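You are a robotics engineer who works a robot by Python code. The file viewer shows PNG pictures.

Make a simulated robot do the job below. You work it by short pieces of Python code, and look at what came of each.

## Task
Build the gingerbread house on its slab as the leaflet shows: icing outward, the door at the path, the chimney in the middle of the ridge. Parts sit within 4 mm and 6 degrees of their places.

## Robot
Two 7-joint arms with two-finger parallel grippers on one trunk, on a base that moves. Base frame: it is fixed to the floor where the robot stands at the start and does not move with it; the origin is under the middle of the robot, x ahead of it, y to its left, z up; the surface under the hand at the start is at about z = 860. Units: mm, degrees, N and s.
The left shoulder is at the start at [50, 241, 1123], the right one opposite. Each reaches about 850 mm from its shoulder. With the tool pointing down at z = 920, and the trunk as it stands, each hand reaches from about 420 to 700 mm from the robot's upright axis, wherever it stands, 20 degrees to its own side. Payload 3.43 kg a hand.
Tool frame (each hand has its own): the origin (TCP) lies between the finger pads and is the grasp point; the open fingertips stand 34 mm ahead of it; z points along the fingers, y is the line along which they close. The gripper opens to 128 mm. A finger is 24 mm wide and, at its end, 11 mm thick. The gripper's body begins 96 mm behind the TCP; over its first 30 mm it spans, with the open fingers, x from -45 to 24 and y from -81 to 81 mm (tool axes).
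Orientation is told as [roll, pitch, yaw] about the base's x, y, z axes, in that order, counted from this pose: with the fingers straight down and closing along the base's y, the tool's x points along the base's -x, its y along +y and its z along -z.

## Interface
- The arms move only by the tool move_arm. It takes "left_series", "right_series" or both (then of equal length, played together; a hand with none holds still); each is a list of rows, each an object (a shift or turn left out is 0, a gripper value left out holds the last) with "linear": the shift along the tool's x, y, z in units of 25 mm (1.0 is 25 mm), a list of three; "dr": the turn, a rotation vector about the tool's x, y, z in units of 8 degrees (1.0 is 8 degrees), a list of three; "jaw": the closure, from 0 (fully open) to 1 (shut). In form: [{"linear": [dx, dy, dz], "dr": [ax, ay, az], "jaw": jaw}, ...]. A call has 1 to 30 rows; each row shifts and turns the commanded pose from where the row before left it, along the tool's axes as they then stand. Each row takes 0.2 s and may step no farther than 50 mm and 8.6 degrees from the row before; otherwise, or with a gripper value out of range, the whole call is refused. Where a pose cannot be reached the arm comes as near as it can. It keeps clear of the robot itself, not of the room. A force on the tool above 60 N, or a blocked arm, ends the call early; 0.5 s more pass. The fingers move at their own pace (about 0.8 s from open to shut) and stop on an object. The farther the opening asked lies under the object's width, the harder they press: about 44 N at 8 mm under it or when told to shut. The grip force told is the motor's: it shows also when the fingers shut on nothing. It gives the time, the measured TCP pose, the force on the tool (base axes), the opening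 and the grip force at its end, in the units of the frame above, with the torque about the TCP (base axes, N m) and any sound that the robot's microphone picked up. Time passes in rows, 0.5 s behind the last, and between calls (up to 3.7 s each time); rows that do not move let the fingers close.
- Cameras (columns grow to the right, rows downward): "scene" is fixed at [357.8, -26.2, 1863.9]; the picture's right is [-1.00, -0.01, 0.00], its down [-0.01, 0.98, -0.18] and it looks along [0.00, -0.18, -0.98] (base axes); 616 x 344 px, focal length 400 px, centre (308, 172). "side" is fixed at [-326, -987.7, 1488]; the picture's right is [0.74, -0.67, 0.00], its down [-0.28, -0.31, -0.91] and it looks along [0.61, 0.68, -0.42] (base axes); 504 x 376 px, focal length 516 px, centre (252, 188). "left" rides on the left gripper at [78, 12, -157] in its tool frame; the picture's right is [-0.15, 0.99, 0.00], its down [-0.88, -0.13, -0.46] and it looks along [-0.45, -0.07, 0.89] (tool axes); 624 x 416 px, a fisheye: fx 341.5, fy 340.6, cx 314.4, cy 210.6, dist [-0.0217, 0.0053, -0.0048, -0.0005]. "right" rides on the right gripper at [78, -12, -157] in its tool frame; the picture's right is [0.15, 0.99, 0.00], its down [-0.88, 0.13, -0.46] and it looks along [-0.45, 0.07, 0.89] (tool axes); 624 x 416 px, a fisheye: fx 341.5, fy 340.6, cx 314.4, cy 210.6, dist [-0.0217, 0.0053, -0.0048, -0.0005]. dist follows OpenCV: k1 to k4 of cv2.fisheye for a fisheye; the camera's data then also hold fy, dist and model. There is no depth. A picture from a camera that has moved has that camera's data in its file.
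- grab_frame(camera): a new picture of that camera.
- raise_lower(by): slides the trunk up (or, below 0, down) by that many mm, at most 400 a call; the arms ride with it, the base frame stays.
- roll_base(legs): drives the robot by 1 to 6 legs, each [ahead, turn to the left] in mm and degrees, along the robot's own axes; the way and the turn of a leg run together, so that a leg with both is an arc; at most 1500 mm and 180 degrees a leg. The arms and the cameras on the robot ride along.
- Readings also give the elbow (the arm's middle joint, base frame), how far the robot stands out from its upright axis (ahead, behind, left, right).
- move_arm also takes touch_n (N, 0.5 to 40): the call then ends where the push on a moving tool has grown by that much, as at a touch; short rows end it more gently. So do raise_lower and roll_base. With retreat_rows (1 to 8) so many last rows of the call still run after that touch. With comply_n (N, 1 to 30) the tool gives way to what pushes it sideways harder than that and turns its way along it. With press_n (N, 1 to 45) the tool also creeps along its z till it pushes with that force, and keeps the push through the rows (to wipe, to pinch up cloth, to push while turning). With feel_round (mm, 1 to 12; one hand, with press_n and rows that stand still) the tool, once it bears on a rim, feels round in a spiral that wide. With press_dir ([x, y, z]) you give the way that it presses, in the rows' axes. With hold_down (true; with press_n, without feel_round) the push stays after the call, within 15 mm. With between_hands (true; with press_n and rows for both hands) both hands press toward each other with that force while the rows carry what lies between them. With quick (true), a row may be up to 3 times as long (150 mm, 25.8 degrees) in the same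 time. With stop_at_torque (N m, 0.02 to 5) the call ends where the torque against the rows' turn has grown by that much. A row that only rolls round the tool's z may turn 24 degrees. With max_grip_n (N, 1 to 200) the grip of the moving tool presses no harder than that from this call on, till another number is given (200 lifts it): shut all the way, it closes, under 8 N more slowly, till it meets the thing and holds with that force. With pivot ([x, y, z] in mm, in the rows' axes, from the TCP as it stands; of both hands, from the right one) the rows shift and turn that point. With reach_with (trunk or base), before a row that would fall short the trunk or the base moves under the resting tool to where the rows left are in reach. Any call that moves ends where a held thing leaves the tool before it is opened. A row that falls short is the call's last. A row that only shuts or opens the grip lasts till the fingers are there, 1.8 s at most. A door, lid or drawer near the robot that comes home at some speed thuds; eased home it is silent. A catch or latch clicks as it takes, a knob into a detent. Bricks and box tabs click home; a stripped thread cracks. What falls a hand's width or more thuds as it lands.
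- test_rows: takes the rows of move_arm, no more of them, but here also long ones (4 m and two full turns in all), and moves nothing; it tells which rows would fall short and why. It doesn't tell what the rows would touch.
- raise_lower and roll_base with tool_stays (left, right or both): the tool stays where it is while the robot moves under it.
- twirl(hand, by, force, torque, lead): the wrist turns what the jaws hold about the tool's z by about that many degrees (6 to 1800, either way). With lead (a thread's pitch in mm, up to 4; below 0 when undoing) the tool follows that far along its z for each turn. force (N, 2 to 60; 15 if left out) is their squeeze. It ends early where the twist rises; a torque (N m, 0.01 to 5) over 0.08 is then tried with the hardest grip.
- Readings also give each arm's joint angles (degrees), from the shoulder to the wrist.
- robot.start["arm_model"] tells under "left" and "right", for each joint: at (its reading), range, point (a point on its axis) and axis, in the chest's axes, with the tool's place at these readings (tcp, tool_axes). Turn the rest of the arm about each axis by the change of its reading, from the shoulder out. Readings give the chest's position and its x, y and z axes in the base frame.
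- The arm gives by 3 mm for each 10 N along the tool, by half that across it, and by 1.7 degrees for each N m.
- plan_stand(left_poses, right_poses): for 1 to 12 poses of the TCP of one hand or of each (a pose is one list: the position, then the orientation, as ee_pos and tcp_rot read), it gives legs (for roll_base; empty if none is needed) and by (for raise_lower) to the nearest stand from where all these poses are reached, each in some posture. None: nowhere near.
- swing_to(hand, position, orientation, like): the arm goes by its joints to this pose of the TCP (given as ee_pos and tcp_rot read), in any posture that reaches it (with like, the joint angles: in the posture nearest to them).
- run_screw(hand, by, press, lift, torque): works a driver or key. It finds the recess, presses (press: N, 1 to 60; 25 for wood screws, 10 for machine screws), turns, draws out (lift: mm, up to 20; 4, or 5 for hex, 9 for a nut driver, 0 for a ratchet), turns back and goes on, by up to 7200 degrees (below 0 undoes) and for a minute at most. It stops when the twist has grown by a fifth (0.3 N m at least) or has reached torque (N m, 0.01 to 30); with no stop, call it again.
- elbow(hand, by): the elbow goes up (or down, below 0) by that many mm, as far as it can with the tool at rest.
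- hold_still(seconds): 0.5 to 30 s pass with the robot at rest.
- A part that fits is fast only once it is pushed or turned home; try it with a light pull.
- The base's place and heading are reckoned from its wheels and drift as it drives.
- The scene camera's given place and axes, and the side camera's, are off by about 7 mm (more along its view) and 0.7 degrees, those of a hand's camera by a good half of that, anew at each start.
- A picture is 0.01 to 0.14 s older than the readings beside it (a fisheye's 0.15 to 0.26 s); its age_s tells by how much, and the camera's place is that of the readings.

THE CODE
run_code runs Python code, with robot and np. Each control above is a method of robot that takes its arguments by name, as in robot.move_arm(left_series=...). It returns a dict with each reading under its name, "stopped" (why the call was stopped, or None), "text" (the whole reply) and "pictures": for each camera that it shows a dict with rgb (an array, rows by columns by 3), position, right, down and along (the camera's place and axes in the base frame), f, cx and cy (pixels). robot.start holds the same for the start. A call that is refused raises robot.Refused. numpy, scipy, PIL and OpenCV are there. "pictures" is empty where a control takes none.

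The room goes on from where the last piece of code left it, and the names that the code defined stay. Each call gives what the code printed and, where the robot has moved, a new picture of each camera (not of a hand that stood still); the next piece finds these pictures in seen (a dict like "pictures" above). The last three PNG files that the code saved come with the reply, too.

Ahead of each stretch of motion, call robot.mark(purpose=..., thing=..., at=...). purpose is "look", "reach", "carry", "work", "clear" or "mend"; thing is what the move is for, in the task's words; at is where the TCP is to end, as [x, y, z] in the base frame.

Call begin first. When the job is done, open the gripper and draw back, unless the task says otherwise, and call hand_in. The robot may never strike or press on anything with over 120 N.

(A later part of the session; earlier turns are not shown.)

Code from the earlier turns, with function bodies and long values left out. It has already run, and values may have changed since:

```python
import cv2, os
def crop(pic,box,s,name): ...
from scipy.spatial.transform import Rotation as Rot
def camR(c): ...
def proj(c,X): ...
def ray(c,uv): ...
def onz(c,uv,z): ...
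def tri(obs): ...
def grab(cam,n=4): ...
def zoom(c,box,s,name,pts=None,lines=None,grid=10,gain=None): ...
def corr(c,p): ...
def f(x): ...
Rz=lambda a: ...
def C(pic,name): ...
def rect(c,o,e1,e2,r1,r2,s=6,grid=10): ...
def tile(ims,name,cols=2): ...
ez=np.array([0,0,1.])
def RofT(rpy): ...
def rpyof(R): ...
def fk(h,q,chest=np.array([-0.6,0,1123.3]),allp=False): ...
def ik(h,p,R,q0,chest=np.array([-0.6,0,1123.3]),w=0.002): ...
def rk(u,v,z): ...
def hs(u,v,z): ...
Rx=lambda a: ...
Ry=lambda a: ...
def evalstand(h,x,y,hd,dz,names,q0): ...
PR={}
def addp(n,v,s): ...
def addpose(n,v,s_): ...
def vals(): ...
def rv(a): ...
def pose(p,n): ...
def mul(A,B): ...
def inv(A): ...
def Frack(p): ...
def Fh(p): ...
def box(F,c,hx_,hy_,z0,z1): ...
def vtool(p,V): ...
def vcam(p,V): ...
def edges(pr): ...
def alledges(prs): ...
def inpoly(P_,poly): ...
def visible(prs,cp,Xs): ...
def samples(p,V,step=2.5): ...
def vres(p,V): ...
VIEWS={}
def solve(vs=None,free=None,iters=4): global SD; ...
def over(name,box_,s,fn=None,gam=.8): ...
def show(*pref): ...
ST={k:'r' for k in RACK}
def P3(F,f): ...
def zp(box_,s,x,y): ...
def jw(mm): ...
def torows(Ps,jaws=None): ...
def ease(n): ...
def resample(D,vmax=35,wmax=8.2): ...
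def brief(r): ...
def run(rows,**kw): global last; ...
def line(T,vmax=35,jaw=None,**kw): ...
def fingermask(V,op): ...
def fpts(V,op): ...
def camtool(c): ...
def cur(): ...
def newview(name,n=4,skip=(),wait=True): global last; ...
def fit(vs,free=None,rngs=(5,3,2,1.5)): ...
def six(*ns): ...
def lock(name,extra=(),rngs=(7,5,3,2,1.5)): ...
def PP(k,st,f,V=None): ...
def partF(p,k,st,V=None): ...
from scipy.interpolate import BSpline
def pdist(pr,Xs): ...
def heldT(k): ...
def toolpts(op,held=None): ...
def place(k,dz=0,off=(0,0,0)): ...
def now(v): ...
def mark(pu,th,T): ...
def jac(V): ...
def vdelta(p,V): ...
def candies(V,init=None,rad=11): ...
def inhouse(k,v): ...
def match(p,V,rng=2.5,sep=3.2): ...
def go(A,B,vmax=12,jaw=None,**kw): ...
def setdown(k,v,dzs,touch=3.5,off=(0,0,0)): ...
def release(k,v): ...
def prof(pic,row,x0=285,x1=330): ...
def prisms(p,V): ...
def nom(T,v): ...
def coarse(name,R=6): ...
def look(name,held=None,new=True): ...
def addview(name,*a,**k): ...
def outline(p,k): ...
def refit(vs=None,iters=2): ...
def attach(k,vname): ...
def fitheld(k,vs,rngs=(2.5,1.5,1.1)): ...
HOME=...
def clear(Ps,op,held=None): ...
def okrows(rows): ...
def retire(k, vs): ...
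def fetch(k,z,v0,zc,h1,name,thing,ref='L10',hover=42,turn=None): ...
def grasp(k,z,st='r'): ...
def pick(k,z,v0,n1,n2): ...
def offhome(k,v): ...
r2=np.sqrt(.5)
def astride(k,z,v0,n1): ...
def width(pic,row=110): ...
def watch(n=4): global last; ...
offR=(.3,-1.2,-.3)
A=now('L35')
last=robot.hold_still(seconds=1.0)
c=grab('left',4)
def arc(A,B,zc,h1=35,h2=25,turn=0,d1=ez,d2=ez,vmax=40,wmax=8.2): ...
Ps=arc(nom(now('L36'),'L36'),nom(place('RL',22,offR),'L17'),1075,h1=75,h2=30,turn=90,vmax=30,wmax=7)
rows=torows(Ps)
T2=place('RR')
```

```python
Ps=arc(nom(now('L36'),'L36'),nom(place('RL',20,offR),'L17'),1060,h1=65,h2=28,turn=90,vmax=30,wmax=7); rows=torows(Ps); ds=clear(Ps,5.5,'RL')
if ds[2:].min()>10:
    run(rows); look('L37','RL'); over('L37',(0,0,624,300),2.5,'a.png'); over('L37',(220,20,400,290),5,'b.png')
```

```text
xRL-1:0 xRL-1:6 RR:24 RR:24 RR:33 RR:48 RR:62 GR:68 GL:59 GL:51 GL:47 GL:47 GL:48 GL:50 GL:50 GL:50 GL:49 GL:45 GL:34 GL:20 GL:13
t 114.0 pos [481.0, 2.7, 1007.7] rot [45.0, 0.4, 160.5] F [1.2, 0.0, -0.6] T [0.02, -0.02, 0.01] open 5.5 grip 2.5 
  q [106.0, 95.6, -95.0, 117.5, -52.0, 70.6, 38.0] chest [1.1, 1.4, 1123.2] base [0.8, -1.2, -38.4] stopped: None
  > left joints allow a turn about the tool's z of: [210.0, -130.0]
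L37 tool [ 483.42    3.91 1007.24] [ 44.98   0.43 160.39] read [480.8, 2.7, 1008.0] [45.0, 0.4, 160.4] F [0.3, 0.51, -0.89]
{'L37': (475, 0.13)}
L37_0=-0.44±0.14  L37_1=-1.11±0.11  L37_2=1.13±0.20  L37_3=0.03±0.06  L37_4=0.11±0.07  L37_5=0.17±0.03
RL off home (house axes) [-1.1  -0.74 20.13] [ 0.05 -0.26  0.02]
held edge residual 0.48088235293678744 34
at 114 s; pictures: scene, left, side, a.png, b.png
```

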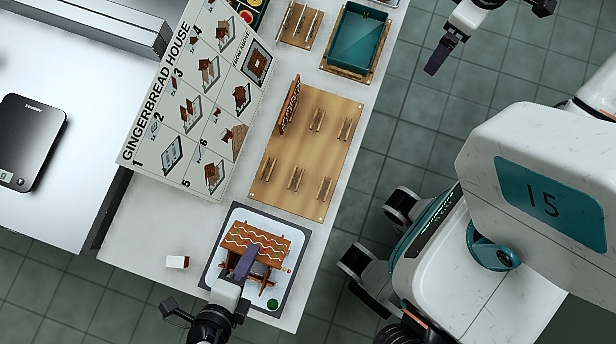

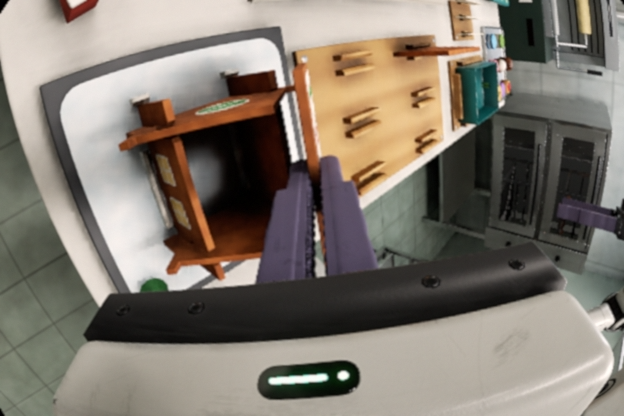

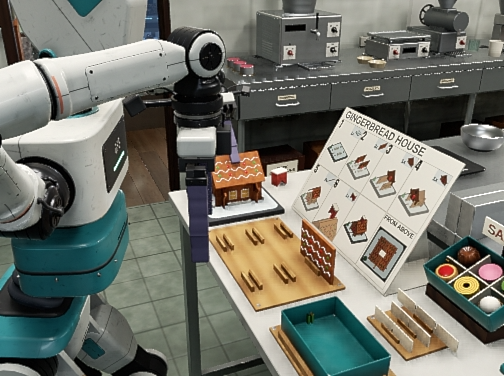

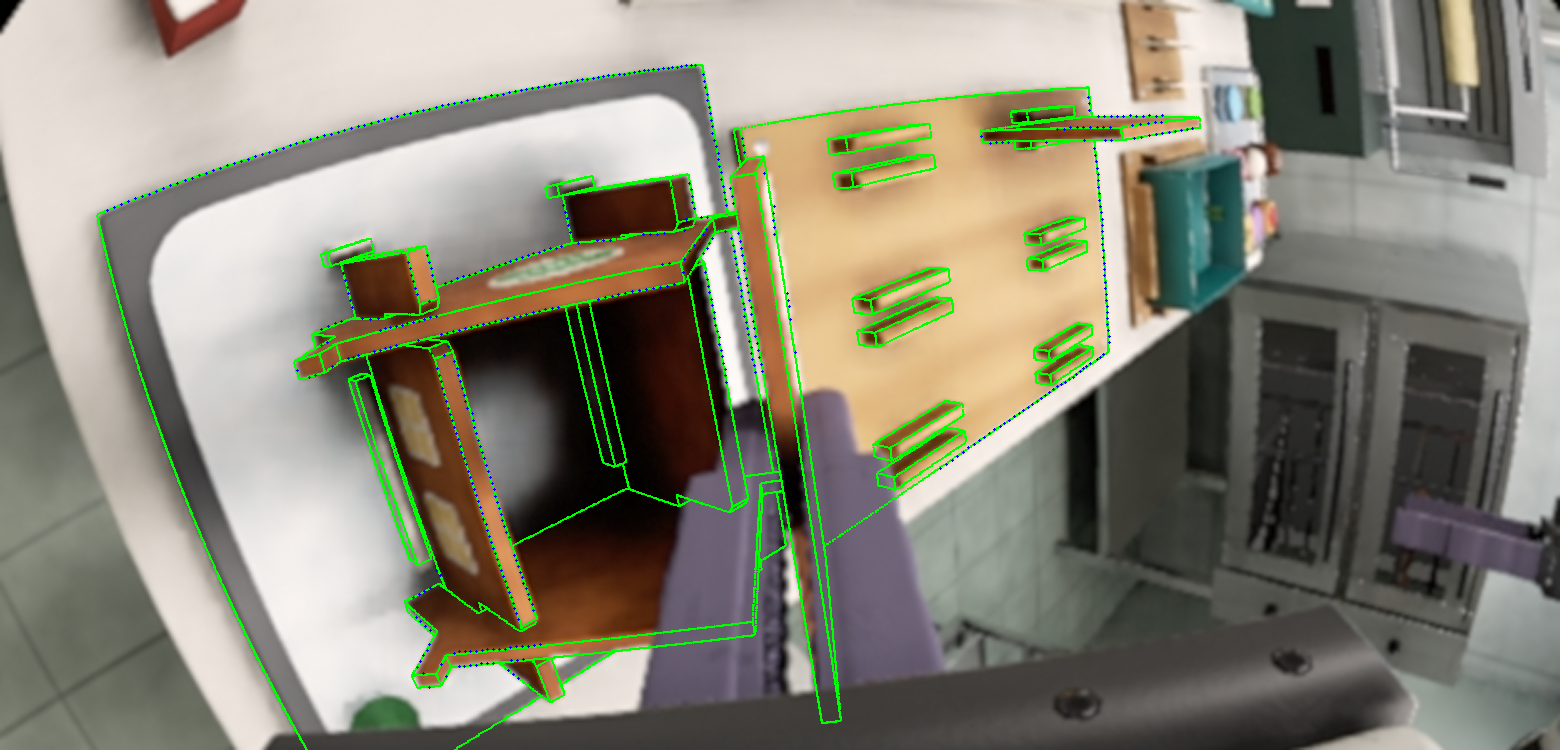

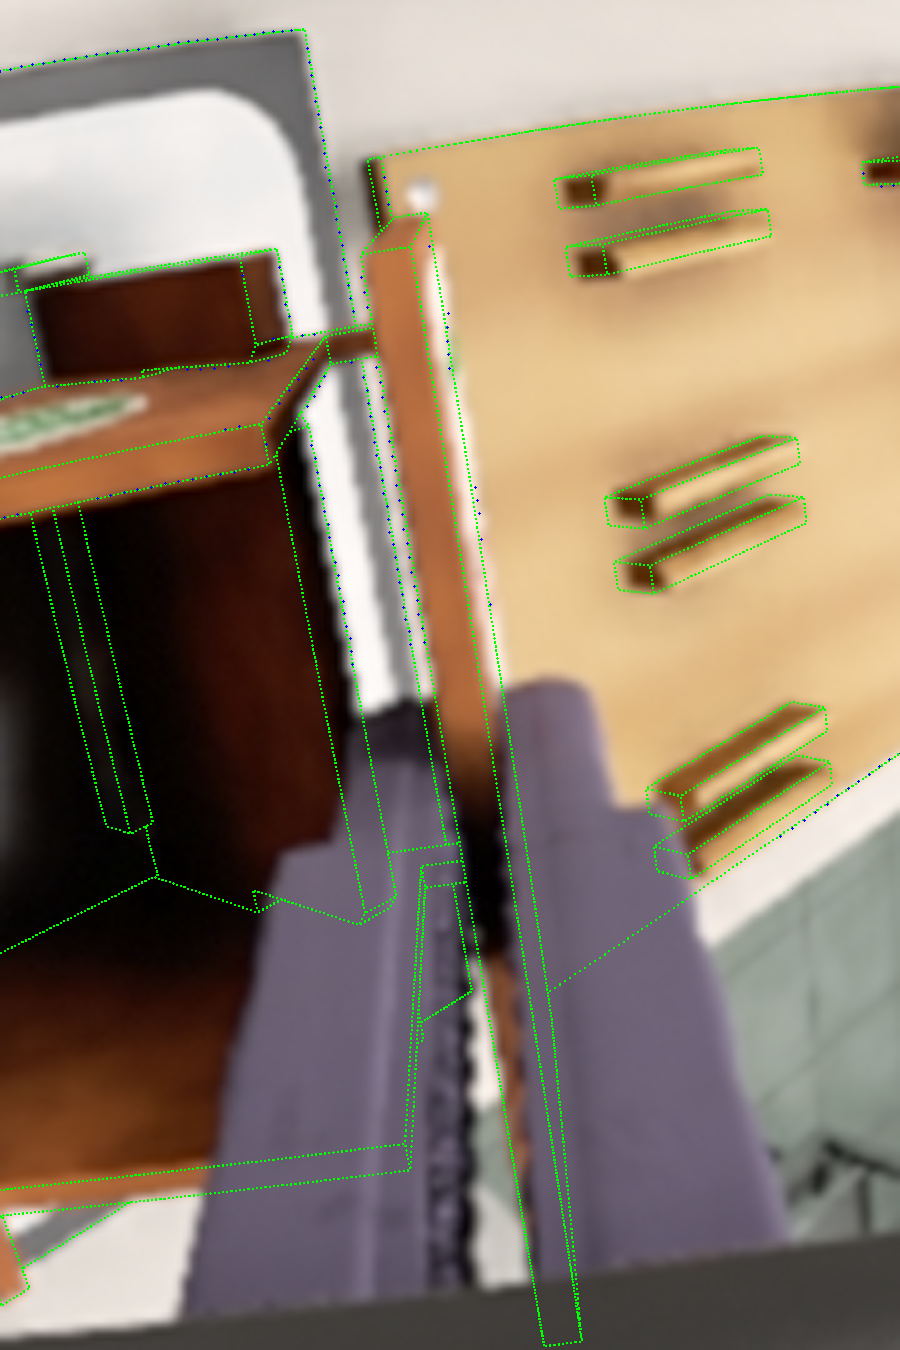

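```python
setdown('RL','L37',[16,12,8.5,5.5,3.5,2,.8,-.3,-1.3,-2.3],2,(0,-1.1,0))
look('L38','RL'); over('L38',(20,0,420,300),3.5,'a.png'); zoom(grab('side'),(200,145,290,225),12,'b.png',grid=0)
```

```text
t 116.7 pos [483.0, 1.7, 989.3] rot [45.1, 0.3, 160.4] F [-0.3, 0.2, -1.1] T [0.02, 0.02, 0.01] open 5.5 grip 2.1 
  q [103.9, 95.5, -96.6, 117.3, -52.7, 68.1, 35.7] chest [1.0, 1.6, 1123.2] base [0.8, -1.2, -38.4] stopped: stopped in row 9 (left hand): the force on the tool changed by as much as was asked; the commanded pose now lies on the row's line, as far along as the tool got
  > left joints allow a turn about the tool's z of: [210.0, -130.0]
  > stopped in row 9 (left hand): the force on the tool changed by as much as was asked; the commanded pose now lies on the row's line, as far along as the tool got
L38 tool [485.52   1.15 989.55] [ 45.08   0.41 160.32] read [483.0, 1.6, 989.4] [45.1, 0.3, 160.4] F [0.65, -0.06, -0.15]
{'L38': (520, 0.15)}
L38_0=-0.06±0.11  L38_1=0.31±0.10  L38_2=0.42±0.22  L38_3=0.06±0.05  L38_4=0.02±0.07  L38_5=0.19±0.03
RL off home (house axes) [ 1.74 -1.33  1.97] [-0.01 -0.31 -0.02]
held edge residual 0.6325757575696278 33
at 117 s; pictures: scene, left, side, a.png, b.png
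```

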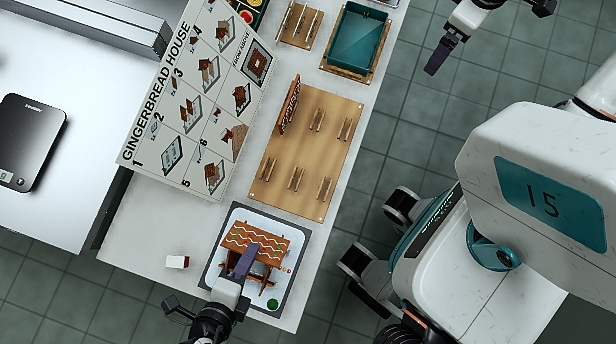

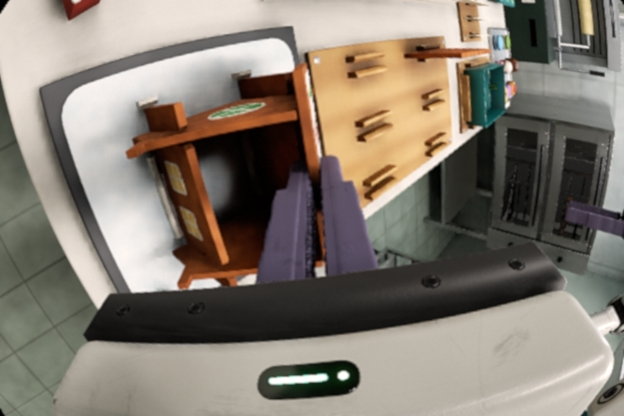

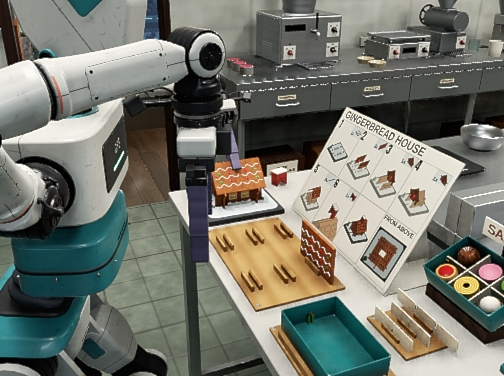

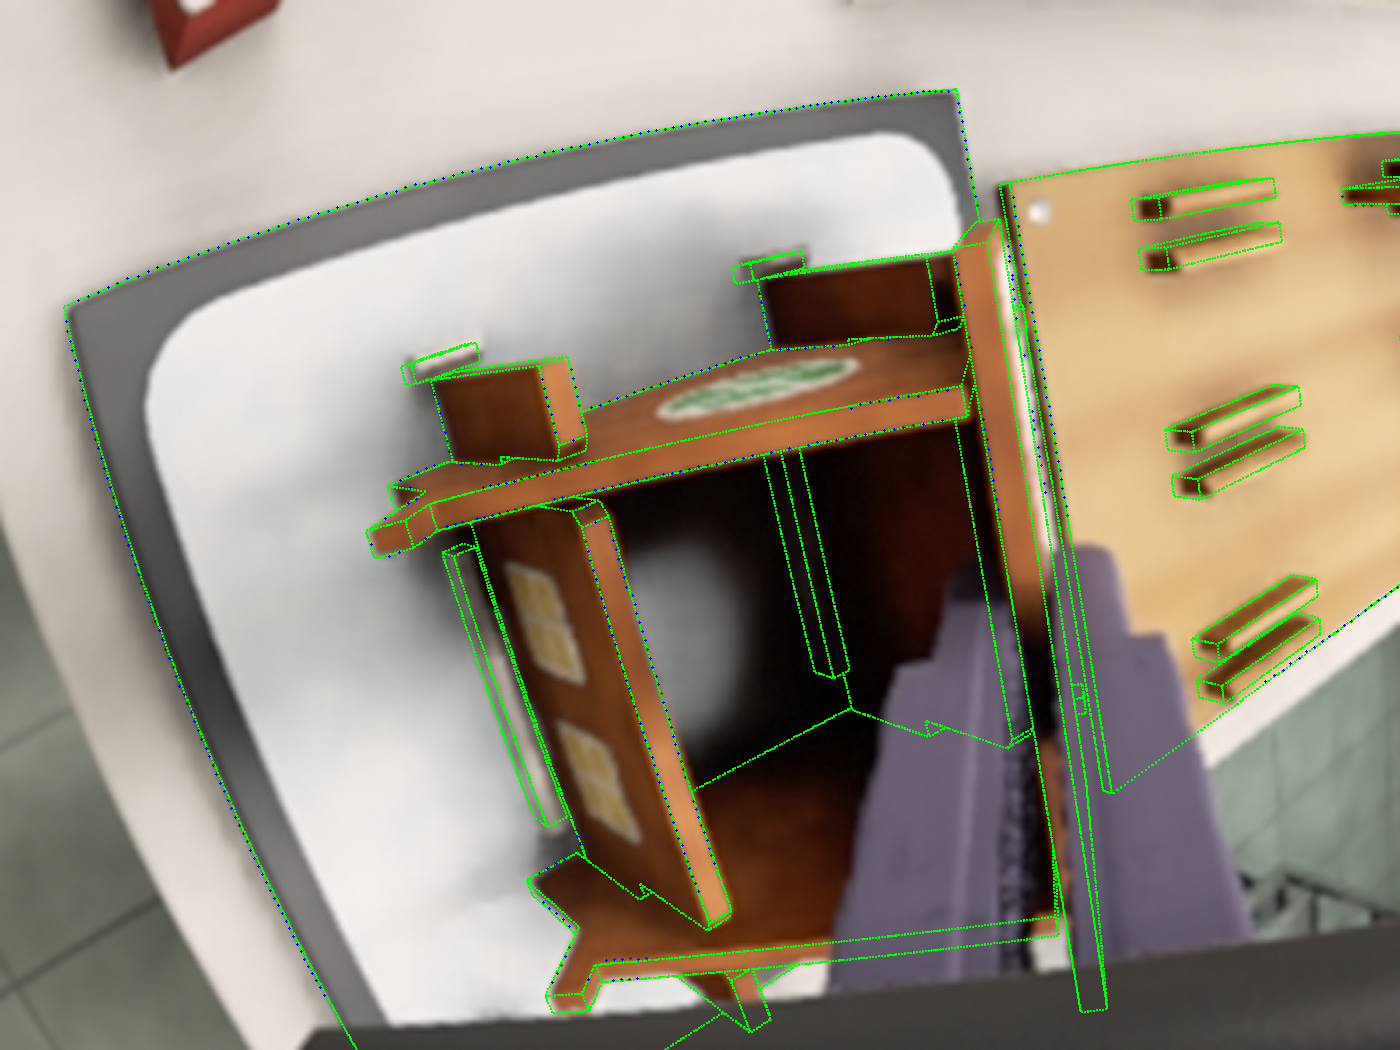

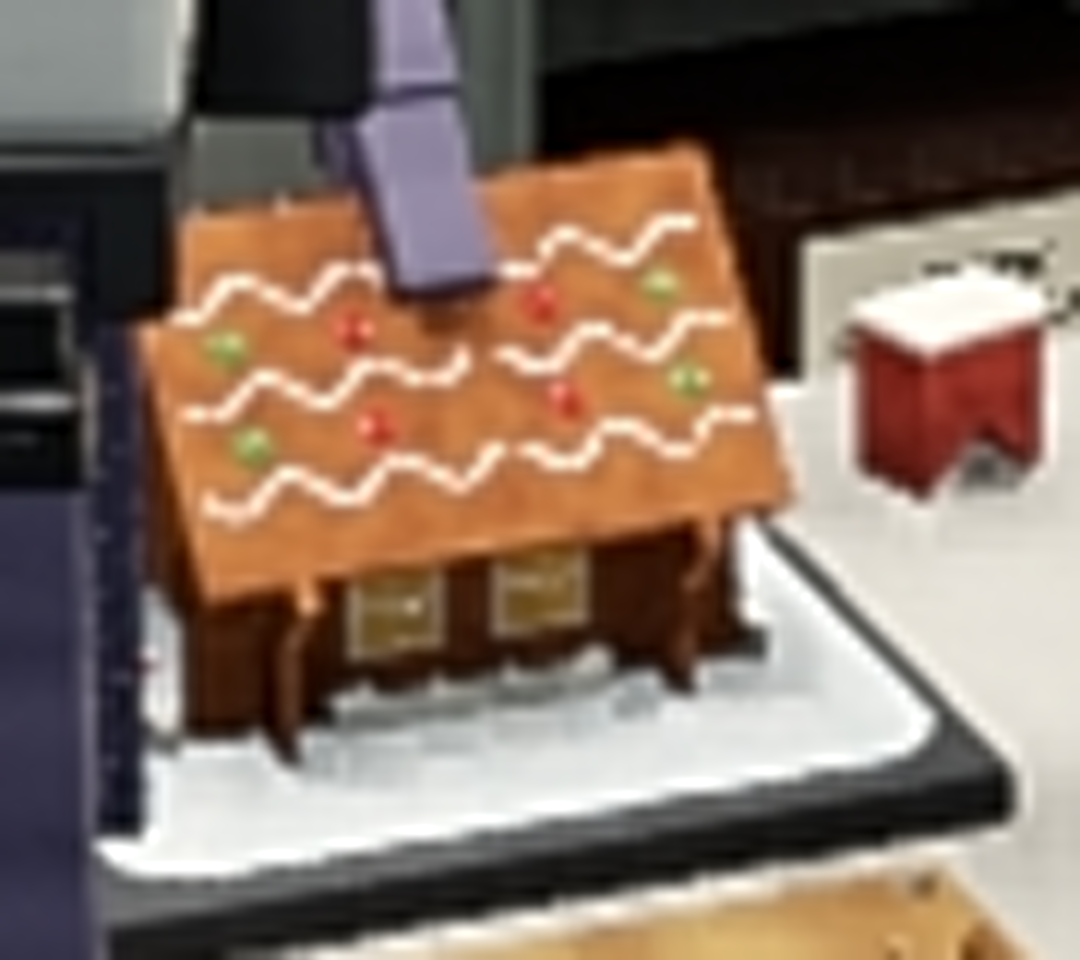

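```python
A=now('L38'); RHh=Fh(vals())[1]
run(torows([A]+[(A[0]+RHh@np.array(d),A[1]) for d in [(-1.2,0,-.2),(-1.3,0,-1.2)]]))
look('L39','RL')
mark('clear','roof panel',(A[0]-A[1][:,2]*50,A[1]))
run([dict(jaw=jw(18))]); release('RL','L39'); retire('RL',['L37','L38','L39']); PR['thRL']=[5.3,5.3,.3]
V=newview('L40',skip=('RL',)); look('L40',new=False); V['skip']=()
addview('D1','side',grab('side',6),ST,mask=[[(170,120),(212,120),(212,270),(170,270)],[(226,130),(240,130),(242,170),(231,171)]])
addview('C1','scene',grab('scene',6),ST,mask=[[(249,241),(262,246),(245,283),(252,300),(240,344),(150,344),(160,295),(212,278),(232,275)]])
tile([over('L40',(220,20,400,200),4.5),over('D1',(200,145,290,225),9),over('C1',(200,200,300,300),8)],'a.png')
```

```text
t 117.8 pos [481.8, 2.7, 989.9] rot [44.9, 0.3, 160.4] F [0.1, 0.7, 0.1] T [0.04, -0.04, 0.01] open 5.5 grip 2.9 
  q [103.9, 95.8, -96.5, 117.7, -52.8, 68.0, 35.8] chest [1.0, 1.6, 1123.2] base [0.8, -1.2, -38.4] stopped: None
  > left joints allow a turn about the tool's z of: [210.0, -130.0]
L39 tool [483.34   3.92 989.02] [ 44.95   0.41 160.42] read [481.8, 2.8, 989.9] [44.9, 0.3, 160.4] F [0.08, 0.46, -0.13]
{'L39': (539, 0.15)}
L39_0=0.55±0.12  L39_1=-1.87±0.10  L39_2=0.80±0.22  L39_3=-0.04±0.05  L39_4=0.05±0.07  L39_5=0.09±0.03
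RL off home (house axes) [ 0.07 -1.26  1.78] [ 0.02 -0.32 -0.02]
held edge residual 0.7284722222151908 36
t 119.0 pos [481.8, 2.7, 989.9] rot [44.9, 0.3, 160.4] F [0.2, -0.5, 0.3] T [0.01, -0.03, 0.0] open 17.3 grip 0.1 
  q [103.9, 95.8, -96.5, 117.7, -52.8, 68.1, 35.8] chest [1.0, 1.6, 1123.2] base [0.8, -1.2, -38.4] stopped: None
  > left_mean force: [0.24, 0.05, -0.36]
  > right_mean force: [-0.05, -0.16, 0.07]
  > left joints allow a turn about the tool's z of: [210.0, -130.0]
L40 tool [483.34   3.82 988.92] [ 44.95   0.41 160.42] read [481.8, 2.7, 989.9] [44.9, 0.3, 160.4] F [0.09, -0.29, -0.04]
{'L40': (494, 0.14)}
L40_0=0.47±0.12  L40_1=-1.76±0.09  L40_2=0.71±0.21  L40_3=-0.08±0.06  L40_4=0.02±0.07  L40_5=0.10±0.03
at 120 s; pictures: scene, left, side, a.png
```

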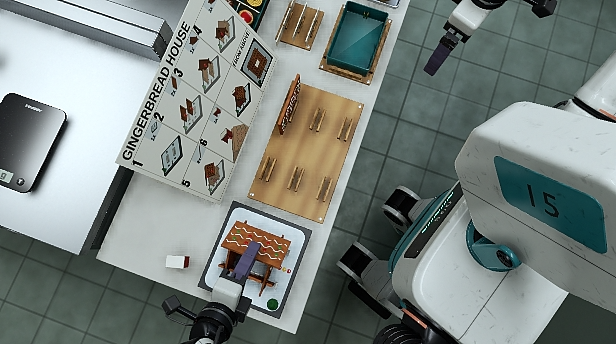

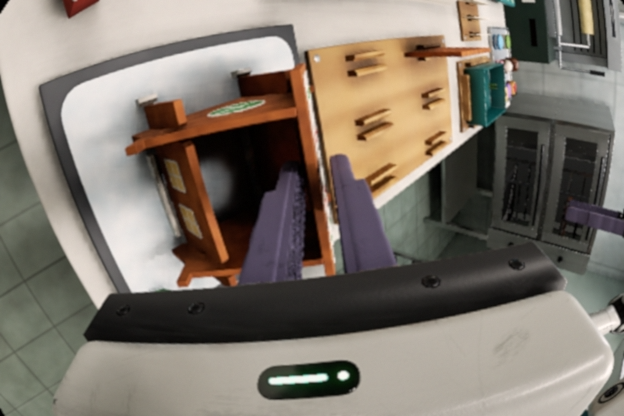

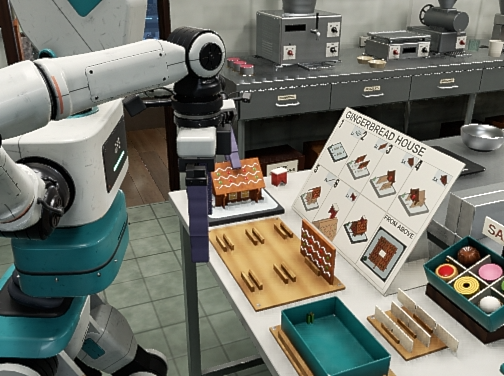

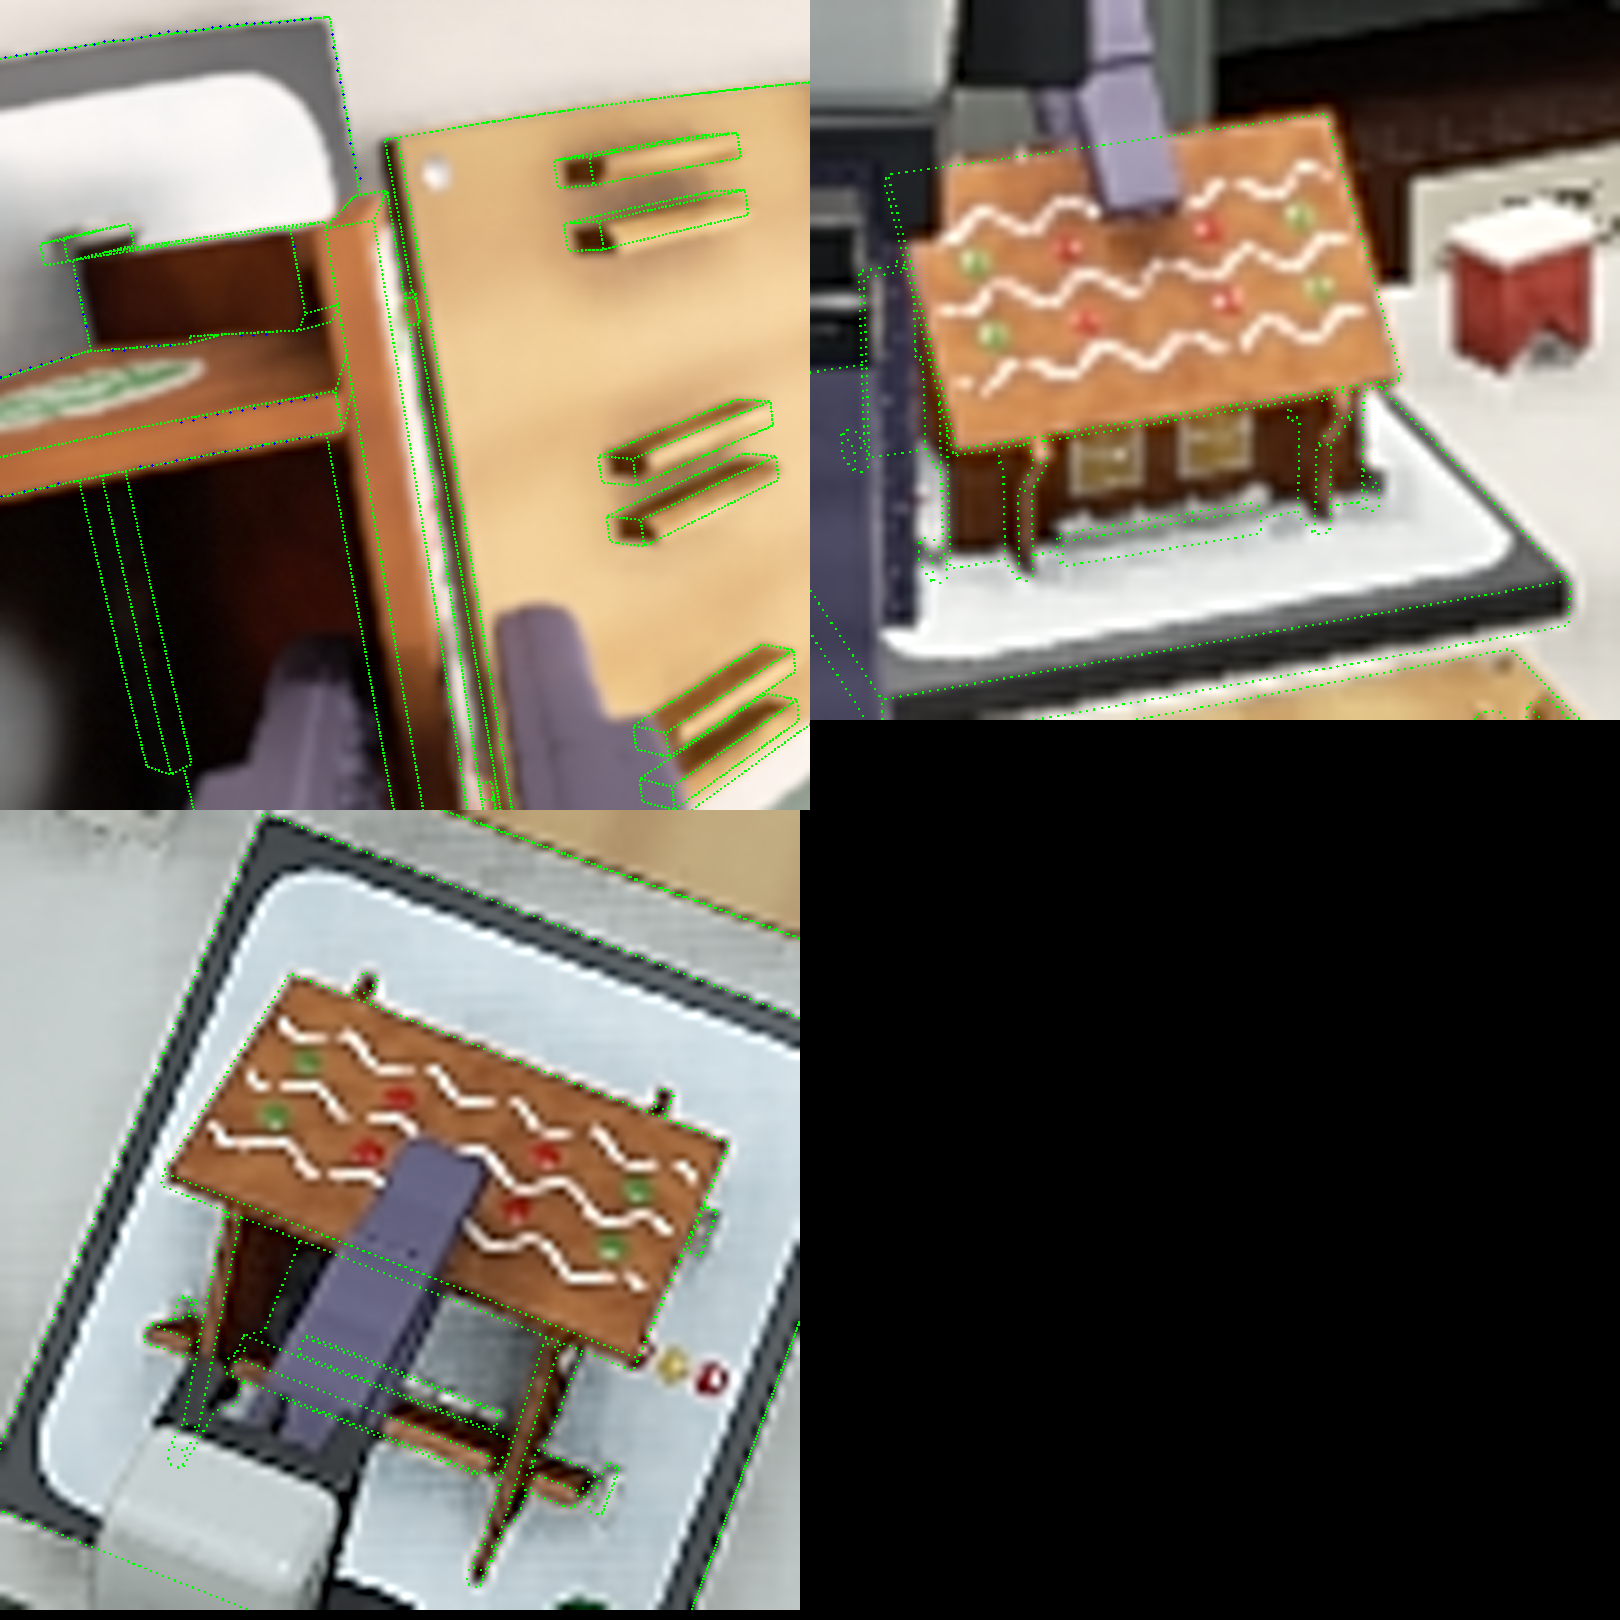

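```python
for rng in (2,1.3):
    for v in ('L40','D1','C1'): match(vals(),VIEWS[v],rng,2.4)
    solve(['L40','D1','C1'],six('RLh'),2)
inhouse('RL','L40')
A=nom(now('L40'),'L40')
Ps=arc(A,nom(grasp('RR',97+34),'L19'),1075,h1=62,h2=14,turn=-90,d1=-A[1][:,2]); rows=torows(Ps)
D=[T for a,b in zip(Ps[:4],Ps[1:5]) for T in resample([a,b],6)[:-1]]; clear(D,17.3); ds=clear(Ps,17.3)
if okrows(rows) and ds.min()>2.5:
    mark('reach','roof panel',grasp('RR',97)); run(rows); look('L41'); over('L41',(0,0,624,300),2.5,'a.png')
```

```text
RL off home (house axes) [-0.02 -1.35  1.67] [-0.2  -0.    0.09]
RL:6 RL:6 RL:6 RL:6 RL:6 RL:6 RL:6 RL:6 RL:6 RL:6 RL:8 RL:9 RL:10 RL:13 RL:17 RL:22 RL:27 RL:33 RL:36 RL:38 RL:37 RL:35 RL:33 RL:32 RL:32 RL:34 RL:35
RL:6 RL:6 RL:9 RL:38 RL:35 RL:49 RL:71 RL:94 RL:116 GR:138 RR:122 RR:99 RR:80 RR:72 RR:67 RR:49 RR:24 RR:11
17 every row is in reach
t 123.3 pos [409.7, -370.1, 998.6] rot [-0.2, 0.0, 71.3] F [-0.7, -0.3, 0.1] T [0.02, 0.02, 0.0] open 17.3 grip 0.1 
  q [104.7, -7.8, -95.0, 42.3, -75.2, 96.0, -20.2] chest [0.9, 1.5, 1122.3] base [0.8, -1.2, -38.4] stopped: None
  > left joints allow a turn about the tool's z of: [150.0, -190.0]
L41 tool [ 409.9  -371.55  998.79] [-0.11  0.17 71.31] read [409.8, -370.0, 998.8] [-0.2, 0.1, 71.4] F [-0.09, 0.17, 0.07]
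{'L41': (263, 0.17)}
L41_0=0.57±0.27  L41_1=0.46±0.32  L41_2=-2.31±0.77  L41_3=0.42±0.17  L41_4=0.27±0.15  L41_5=-0.17±0.12
at 124 s; pictures: scene, left, side, a.png
```

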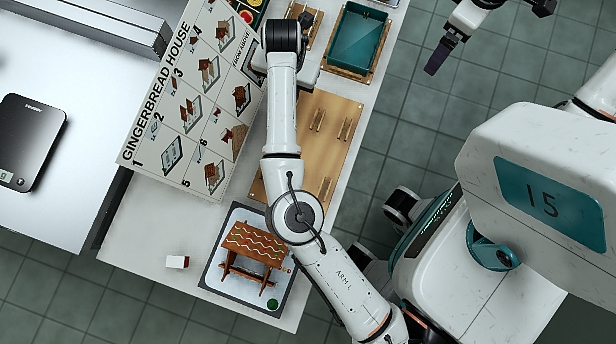

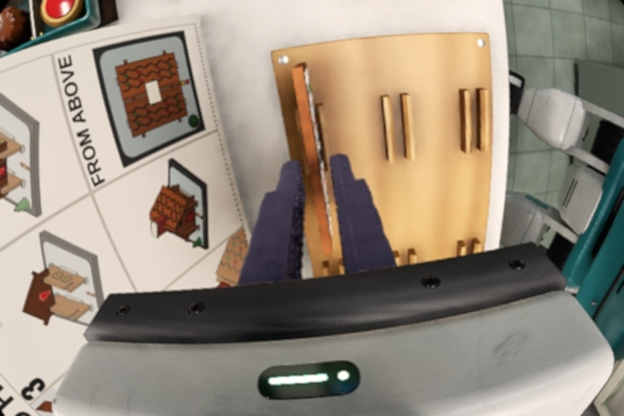

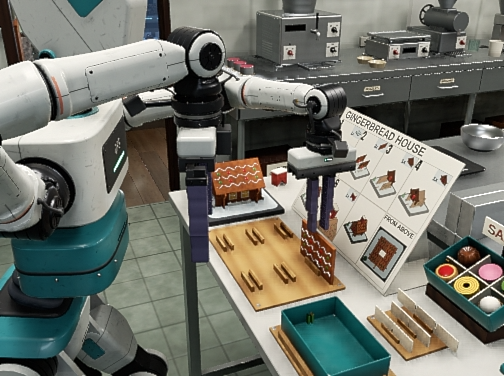

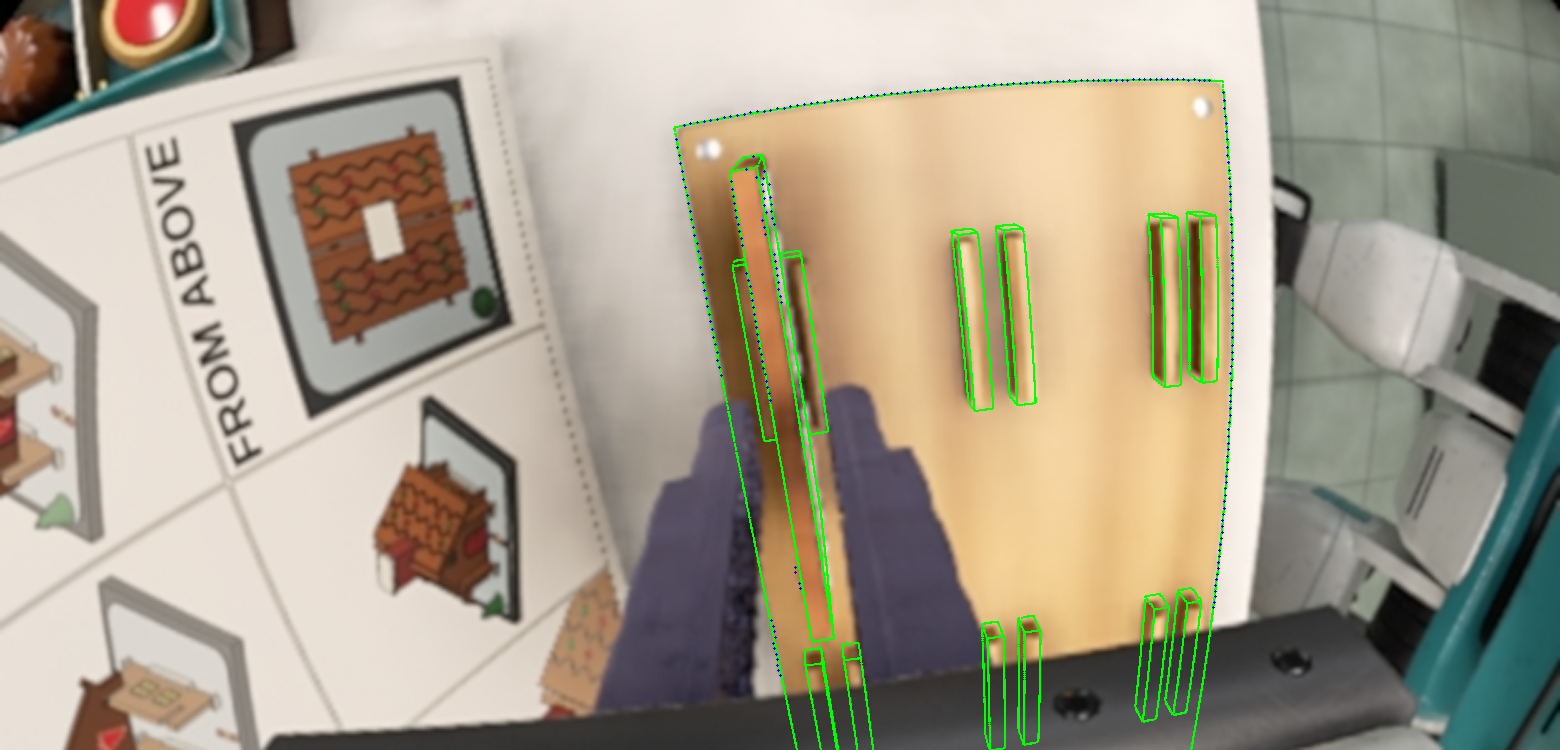

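```python
G=astride('RR',97,'L41','L42'); print('px',width(VIEWS['L42']['pic']))
if abs(G[0][0])<1.8:
    for tr_ in range(5):
        last=robot.move_arm(left_series=[dict(linear=[0,0,.012],jaw=jw(6.3))]); o_,F_=last['left_opening'],last['left_gripper_force']
        print(last['time'],o_,F_,'lands',o_-F_/5.5)
        if F_>=1.7: break
        last=robot.move_arm(left_series=[dict(linear=[0,0,-.012],jaw=jw(16))]); print('reopen',last['time'],last['left_opening'],width(grab('left',1)))
        if width(grab('left',2))<.92*width(VIEWS['L42']['pic']): break
    for i in range(3):
        last=robot.hold_still(seconds=0.5); print(last['time'],last['left_opening'],last['left_gripper_force'],width(grab('left',2)))
```

```text
side error [  1.08   0.73 -30.43]
t 124.9 pos [410.6, -368.6, 968.2] rot [-0.1, 0.0, 71.9] F [-0.4, 0.5, -0.1] T [-0.01, 0.0, 0.03] open 17.3 grip 0.0 
  q [102.0, -6.4, -96.2, 45.5, -76.3, 92.9, -18.3] chest [1.1, 1.6, 1122.3] base [0.8, -1.2, -38.4] stopped: None
  > left joints allow a turn about the tool's z of: [150.0, -190.0]
L42 tool [ 410.67 -370.67  969.39] [-0.12  0.1  71.82] read [410.6, -368.7, 968.7] [-0.1, 0.1, 71.7] F [-0.16, -0.06, 0.01]
{'L42': (277, 0.13)}
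L42_0=0.50±0.18  L42_1=0.60±0.18  L42_2=-2.34±0.66  L42_3=0.29±0.14  L42_4=0.21±0.13  L42_5=-0.20±0.11
[  0.94  -0.33 -97.93] [-0.12 -0.28 -0.11]
px 12.8
126.8 6.6 0.1 lands 6.581818181818181
reopen 127.4 15.3 11.65
127.9 15.3 0.0 11.55
128.4 15.3 0.1 11.6
128.9 15.3 0.0 11.65
at 129 s; pictures: scene, left, side
```

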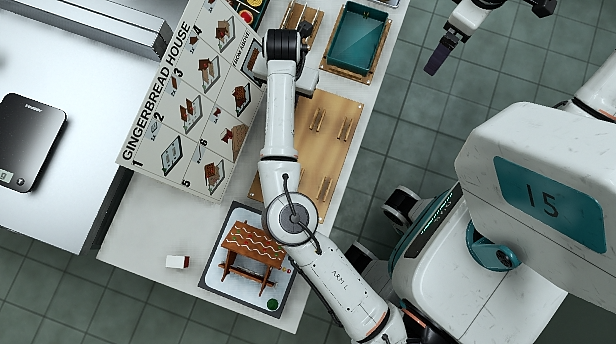

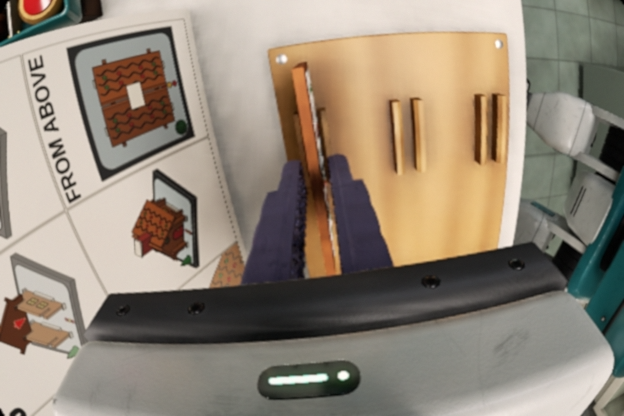

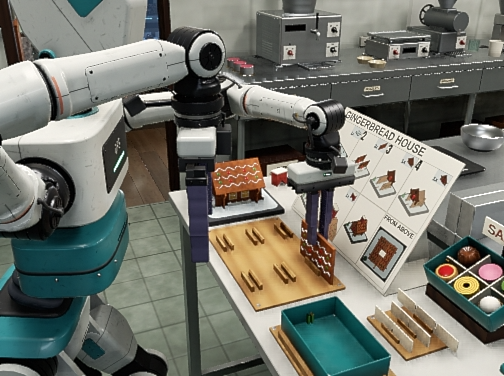

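```python
mark('mend','roof panel',now('L42'))
run([dict(jaw=jw(4.9))])
for i in range(3):
    last=robot.hold_still(seconds=0.5); print(last['time'],last['left_opening'],last['left_gripper_force'],width(grab('left',2)))
```

```text
t 129.6 pos [411.0, -368.5, 967.9] rot [-0.1, 0.1, 71.7] F [0.1, 0.1, 1.1] T [-0.01, 0.0, 0.0] open 5.9 grip 4.1 
  q [102.0, -6.4, -96.2, 45.5, -76.3, 92.9, -18.3] chest [1.0, 1.6, 1122.3] base [0.8, -1.2, -38.4] stopped: None
  > left_mean force: [-0.02, -0.19, 0.01]
  > right_mean force: [0.14, 0.36, -0.05]
  > left joints allow a turn about the tool's z of: [150.0, -190.0]
130.1 5.9 3.9 11.0
130.6 5.9 4.3 11.05
131.1 5.9 4.8 11.05
at 131 s; pictures: scene, left, side
```

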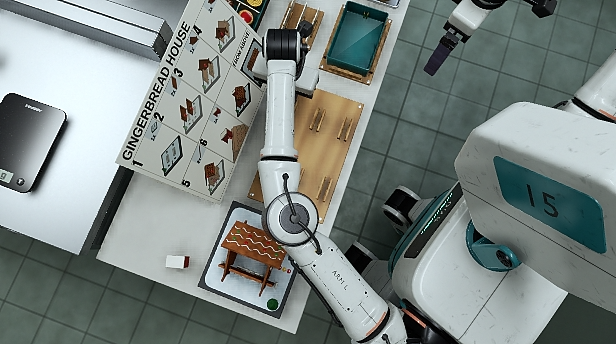

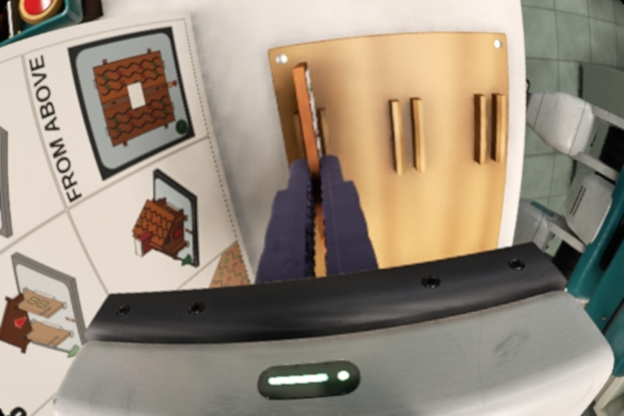

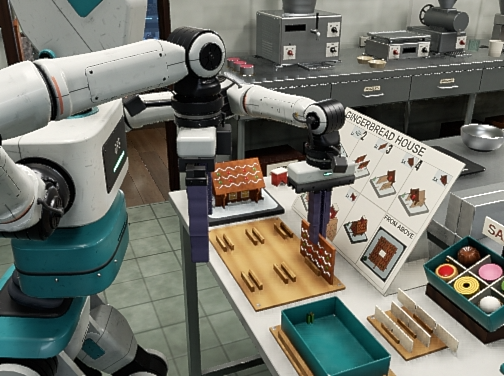

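```python
attach('RR','L42'); PR['thRR']=[5.8,5.8,.4]
look('L43'); fitheld('RR',['L43'])
def roof2(th,dz=0,off=(0,-1.1,1.0)):
    p=vals(); H=HOME['RR'](p); e=np.array([0,p['gE'],p['sn']+p['gEz']]); up=np.array([0,-r2,r2]); R=Rx(-th)
    Hn=(e+R@(H[0]-e)+up*6.5*np.sin(np.radians(th))+np.array(off)+ez*dz,R@H[1])
    return mul(mul(Fh(p),Hn),inv(heldT('RR')))
for th in (8,9,10,11,12): print(th,end=' '); clear([roof2(th)],11.2)
Ps=arc(nom(now('L43'),'L43'),nom(roof2(10.5,22),'L8'),1125,h1=85,h2=45,turn=-90,vmax=36,wmax=7); rows=torows(Ps); ds=clear(Ps,6,'RR')
B=Ps[-1]; okrows(rows+torows([B,(B[0]-ez*24,B[1]),(B[0]-ez*24-B[1][:,2]*50,B[1])]))
```

```text
L43 tool [ 409.84 -370.9   968.81] [-0.17  0.09 71.78] read [410.9, -368.6, 967.9] [-0.1, 0.1, 71.7] F [0.22, 0.22, 0.18]
{'L43': (227, 0.12)}
L43_0=0.75±0.95  L43_1=1.54±0.82  L43_2=-0.77±1.21  L43_3=0.01±0.37  L43_4=-0.04±0.45  L43_5=-0.10±0.17
thRR=5.39±0.17  RRt_0=-0.11±0.40  RRt_1=-0.35±0.28  RRt_2=-97.94±0.30  RRt_3=-0.12±0.20  RRt_4=0.01±0.19  RRt_5=-0.13±0.33
8 RL:0
9 RL:2
10 RL:3
11 RL:4
12 RL:6
rack:-1 xRR-1:0 xRR-1:24 xRR-1:59 xRR-1:95 xRR-1:120 xRR-1:131 xRL1:136 xRL-1:139 xRL-1:142 GR:125 RL:109 RL:91 RL:73 RL:55 RL:43 RL:39 RL:39 GL:56 GL:40 GL:23 GL:14
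23 every row is in reach
at 132 s; pictures: scene, side
```

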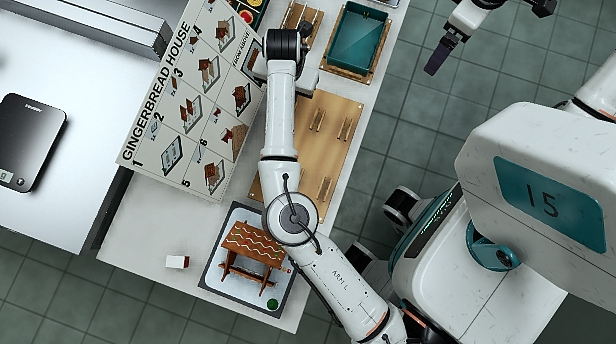

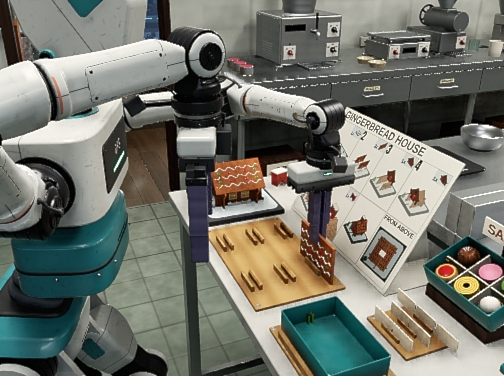

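```python
Ps=arc(nom(now('L43'),'L43'),nom(roof2(11,20),'L8'),1118,h1=80,h2=45,turn=-90,vmax=36,wmax=7); rows=torows(Ps); ds=clear(Ps,6,'RR')
if okrows(rows) and ds[2:].min()>10:
    mark('carry','roof panel',roof2(11)); run(rows); look('L44','RR'); print('tool error',(now('L44')[0]-roof2(11,20)[0])@RHh)
    over('L44',(0,0,624,300),2.5,'a.png'); over('L44',(220,20,400,290),5,'b.png')
```

```text
rack:-1 xRR-1:-0 xRR-1:23 xRR-1:58 xRR-1:93 xRR-1:116 xRR-1:125 xRL1:129 xRL-1:133 xRL-1:135 GR:119 RL:103 RL:86 RL:68 RL:50 RL:37 RL:32 RL:33 GL:52 GL:38 GL:21 GL:13
21 every row is in reach
t 136.2 pos [484.8, 11.7, 1027.9] rot [34.0, -0.1, -19.1] F [0.7, 0.2, -1.0] T [-0.01, 0.0, 0.03] open 5.9 grip 3.5 
  q [135.6, 36.9, -128.5, 109.8, -67.1, 106.2, -105.0] chest [0.3, 0.6, 1124.5] base [0.8, -1.2, -38.4] stopped: None
  > left joints allow a turn about the tool's z of: [70.0, -280.0]
L44 tool [ 483.52   12.85 1027.65] [ 33.88  -0.16 -19.17] read [484.9, 11.7, 1028.2] [33.9, -0.2, -19.1] F [0.09, 0.0, -0.58]
{'L44': (403, 0.25)}
L44_0=1.71±0.31  L44_1=0.03±0.22  L44_2=0.29±0.31  L44_3=-0.24±0.10  L44_4=-0.02±0.13  L44_5=-0.15±0.08
RR off home (house axes) [-1.86 -0.05 20.22] [-11.44  -0.04   0.12]
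held edge residual 0.5037878787762813 33
tool error [-1.79  2.22 -0.84]
at 137 s; pictures: scene, left, side, a.png, b.png
```

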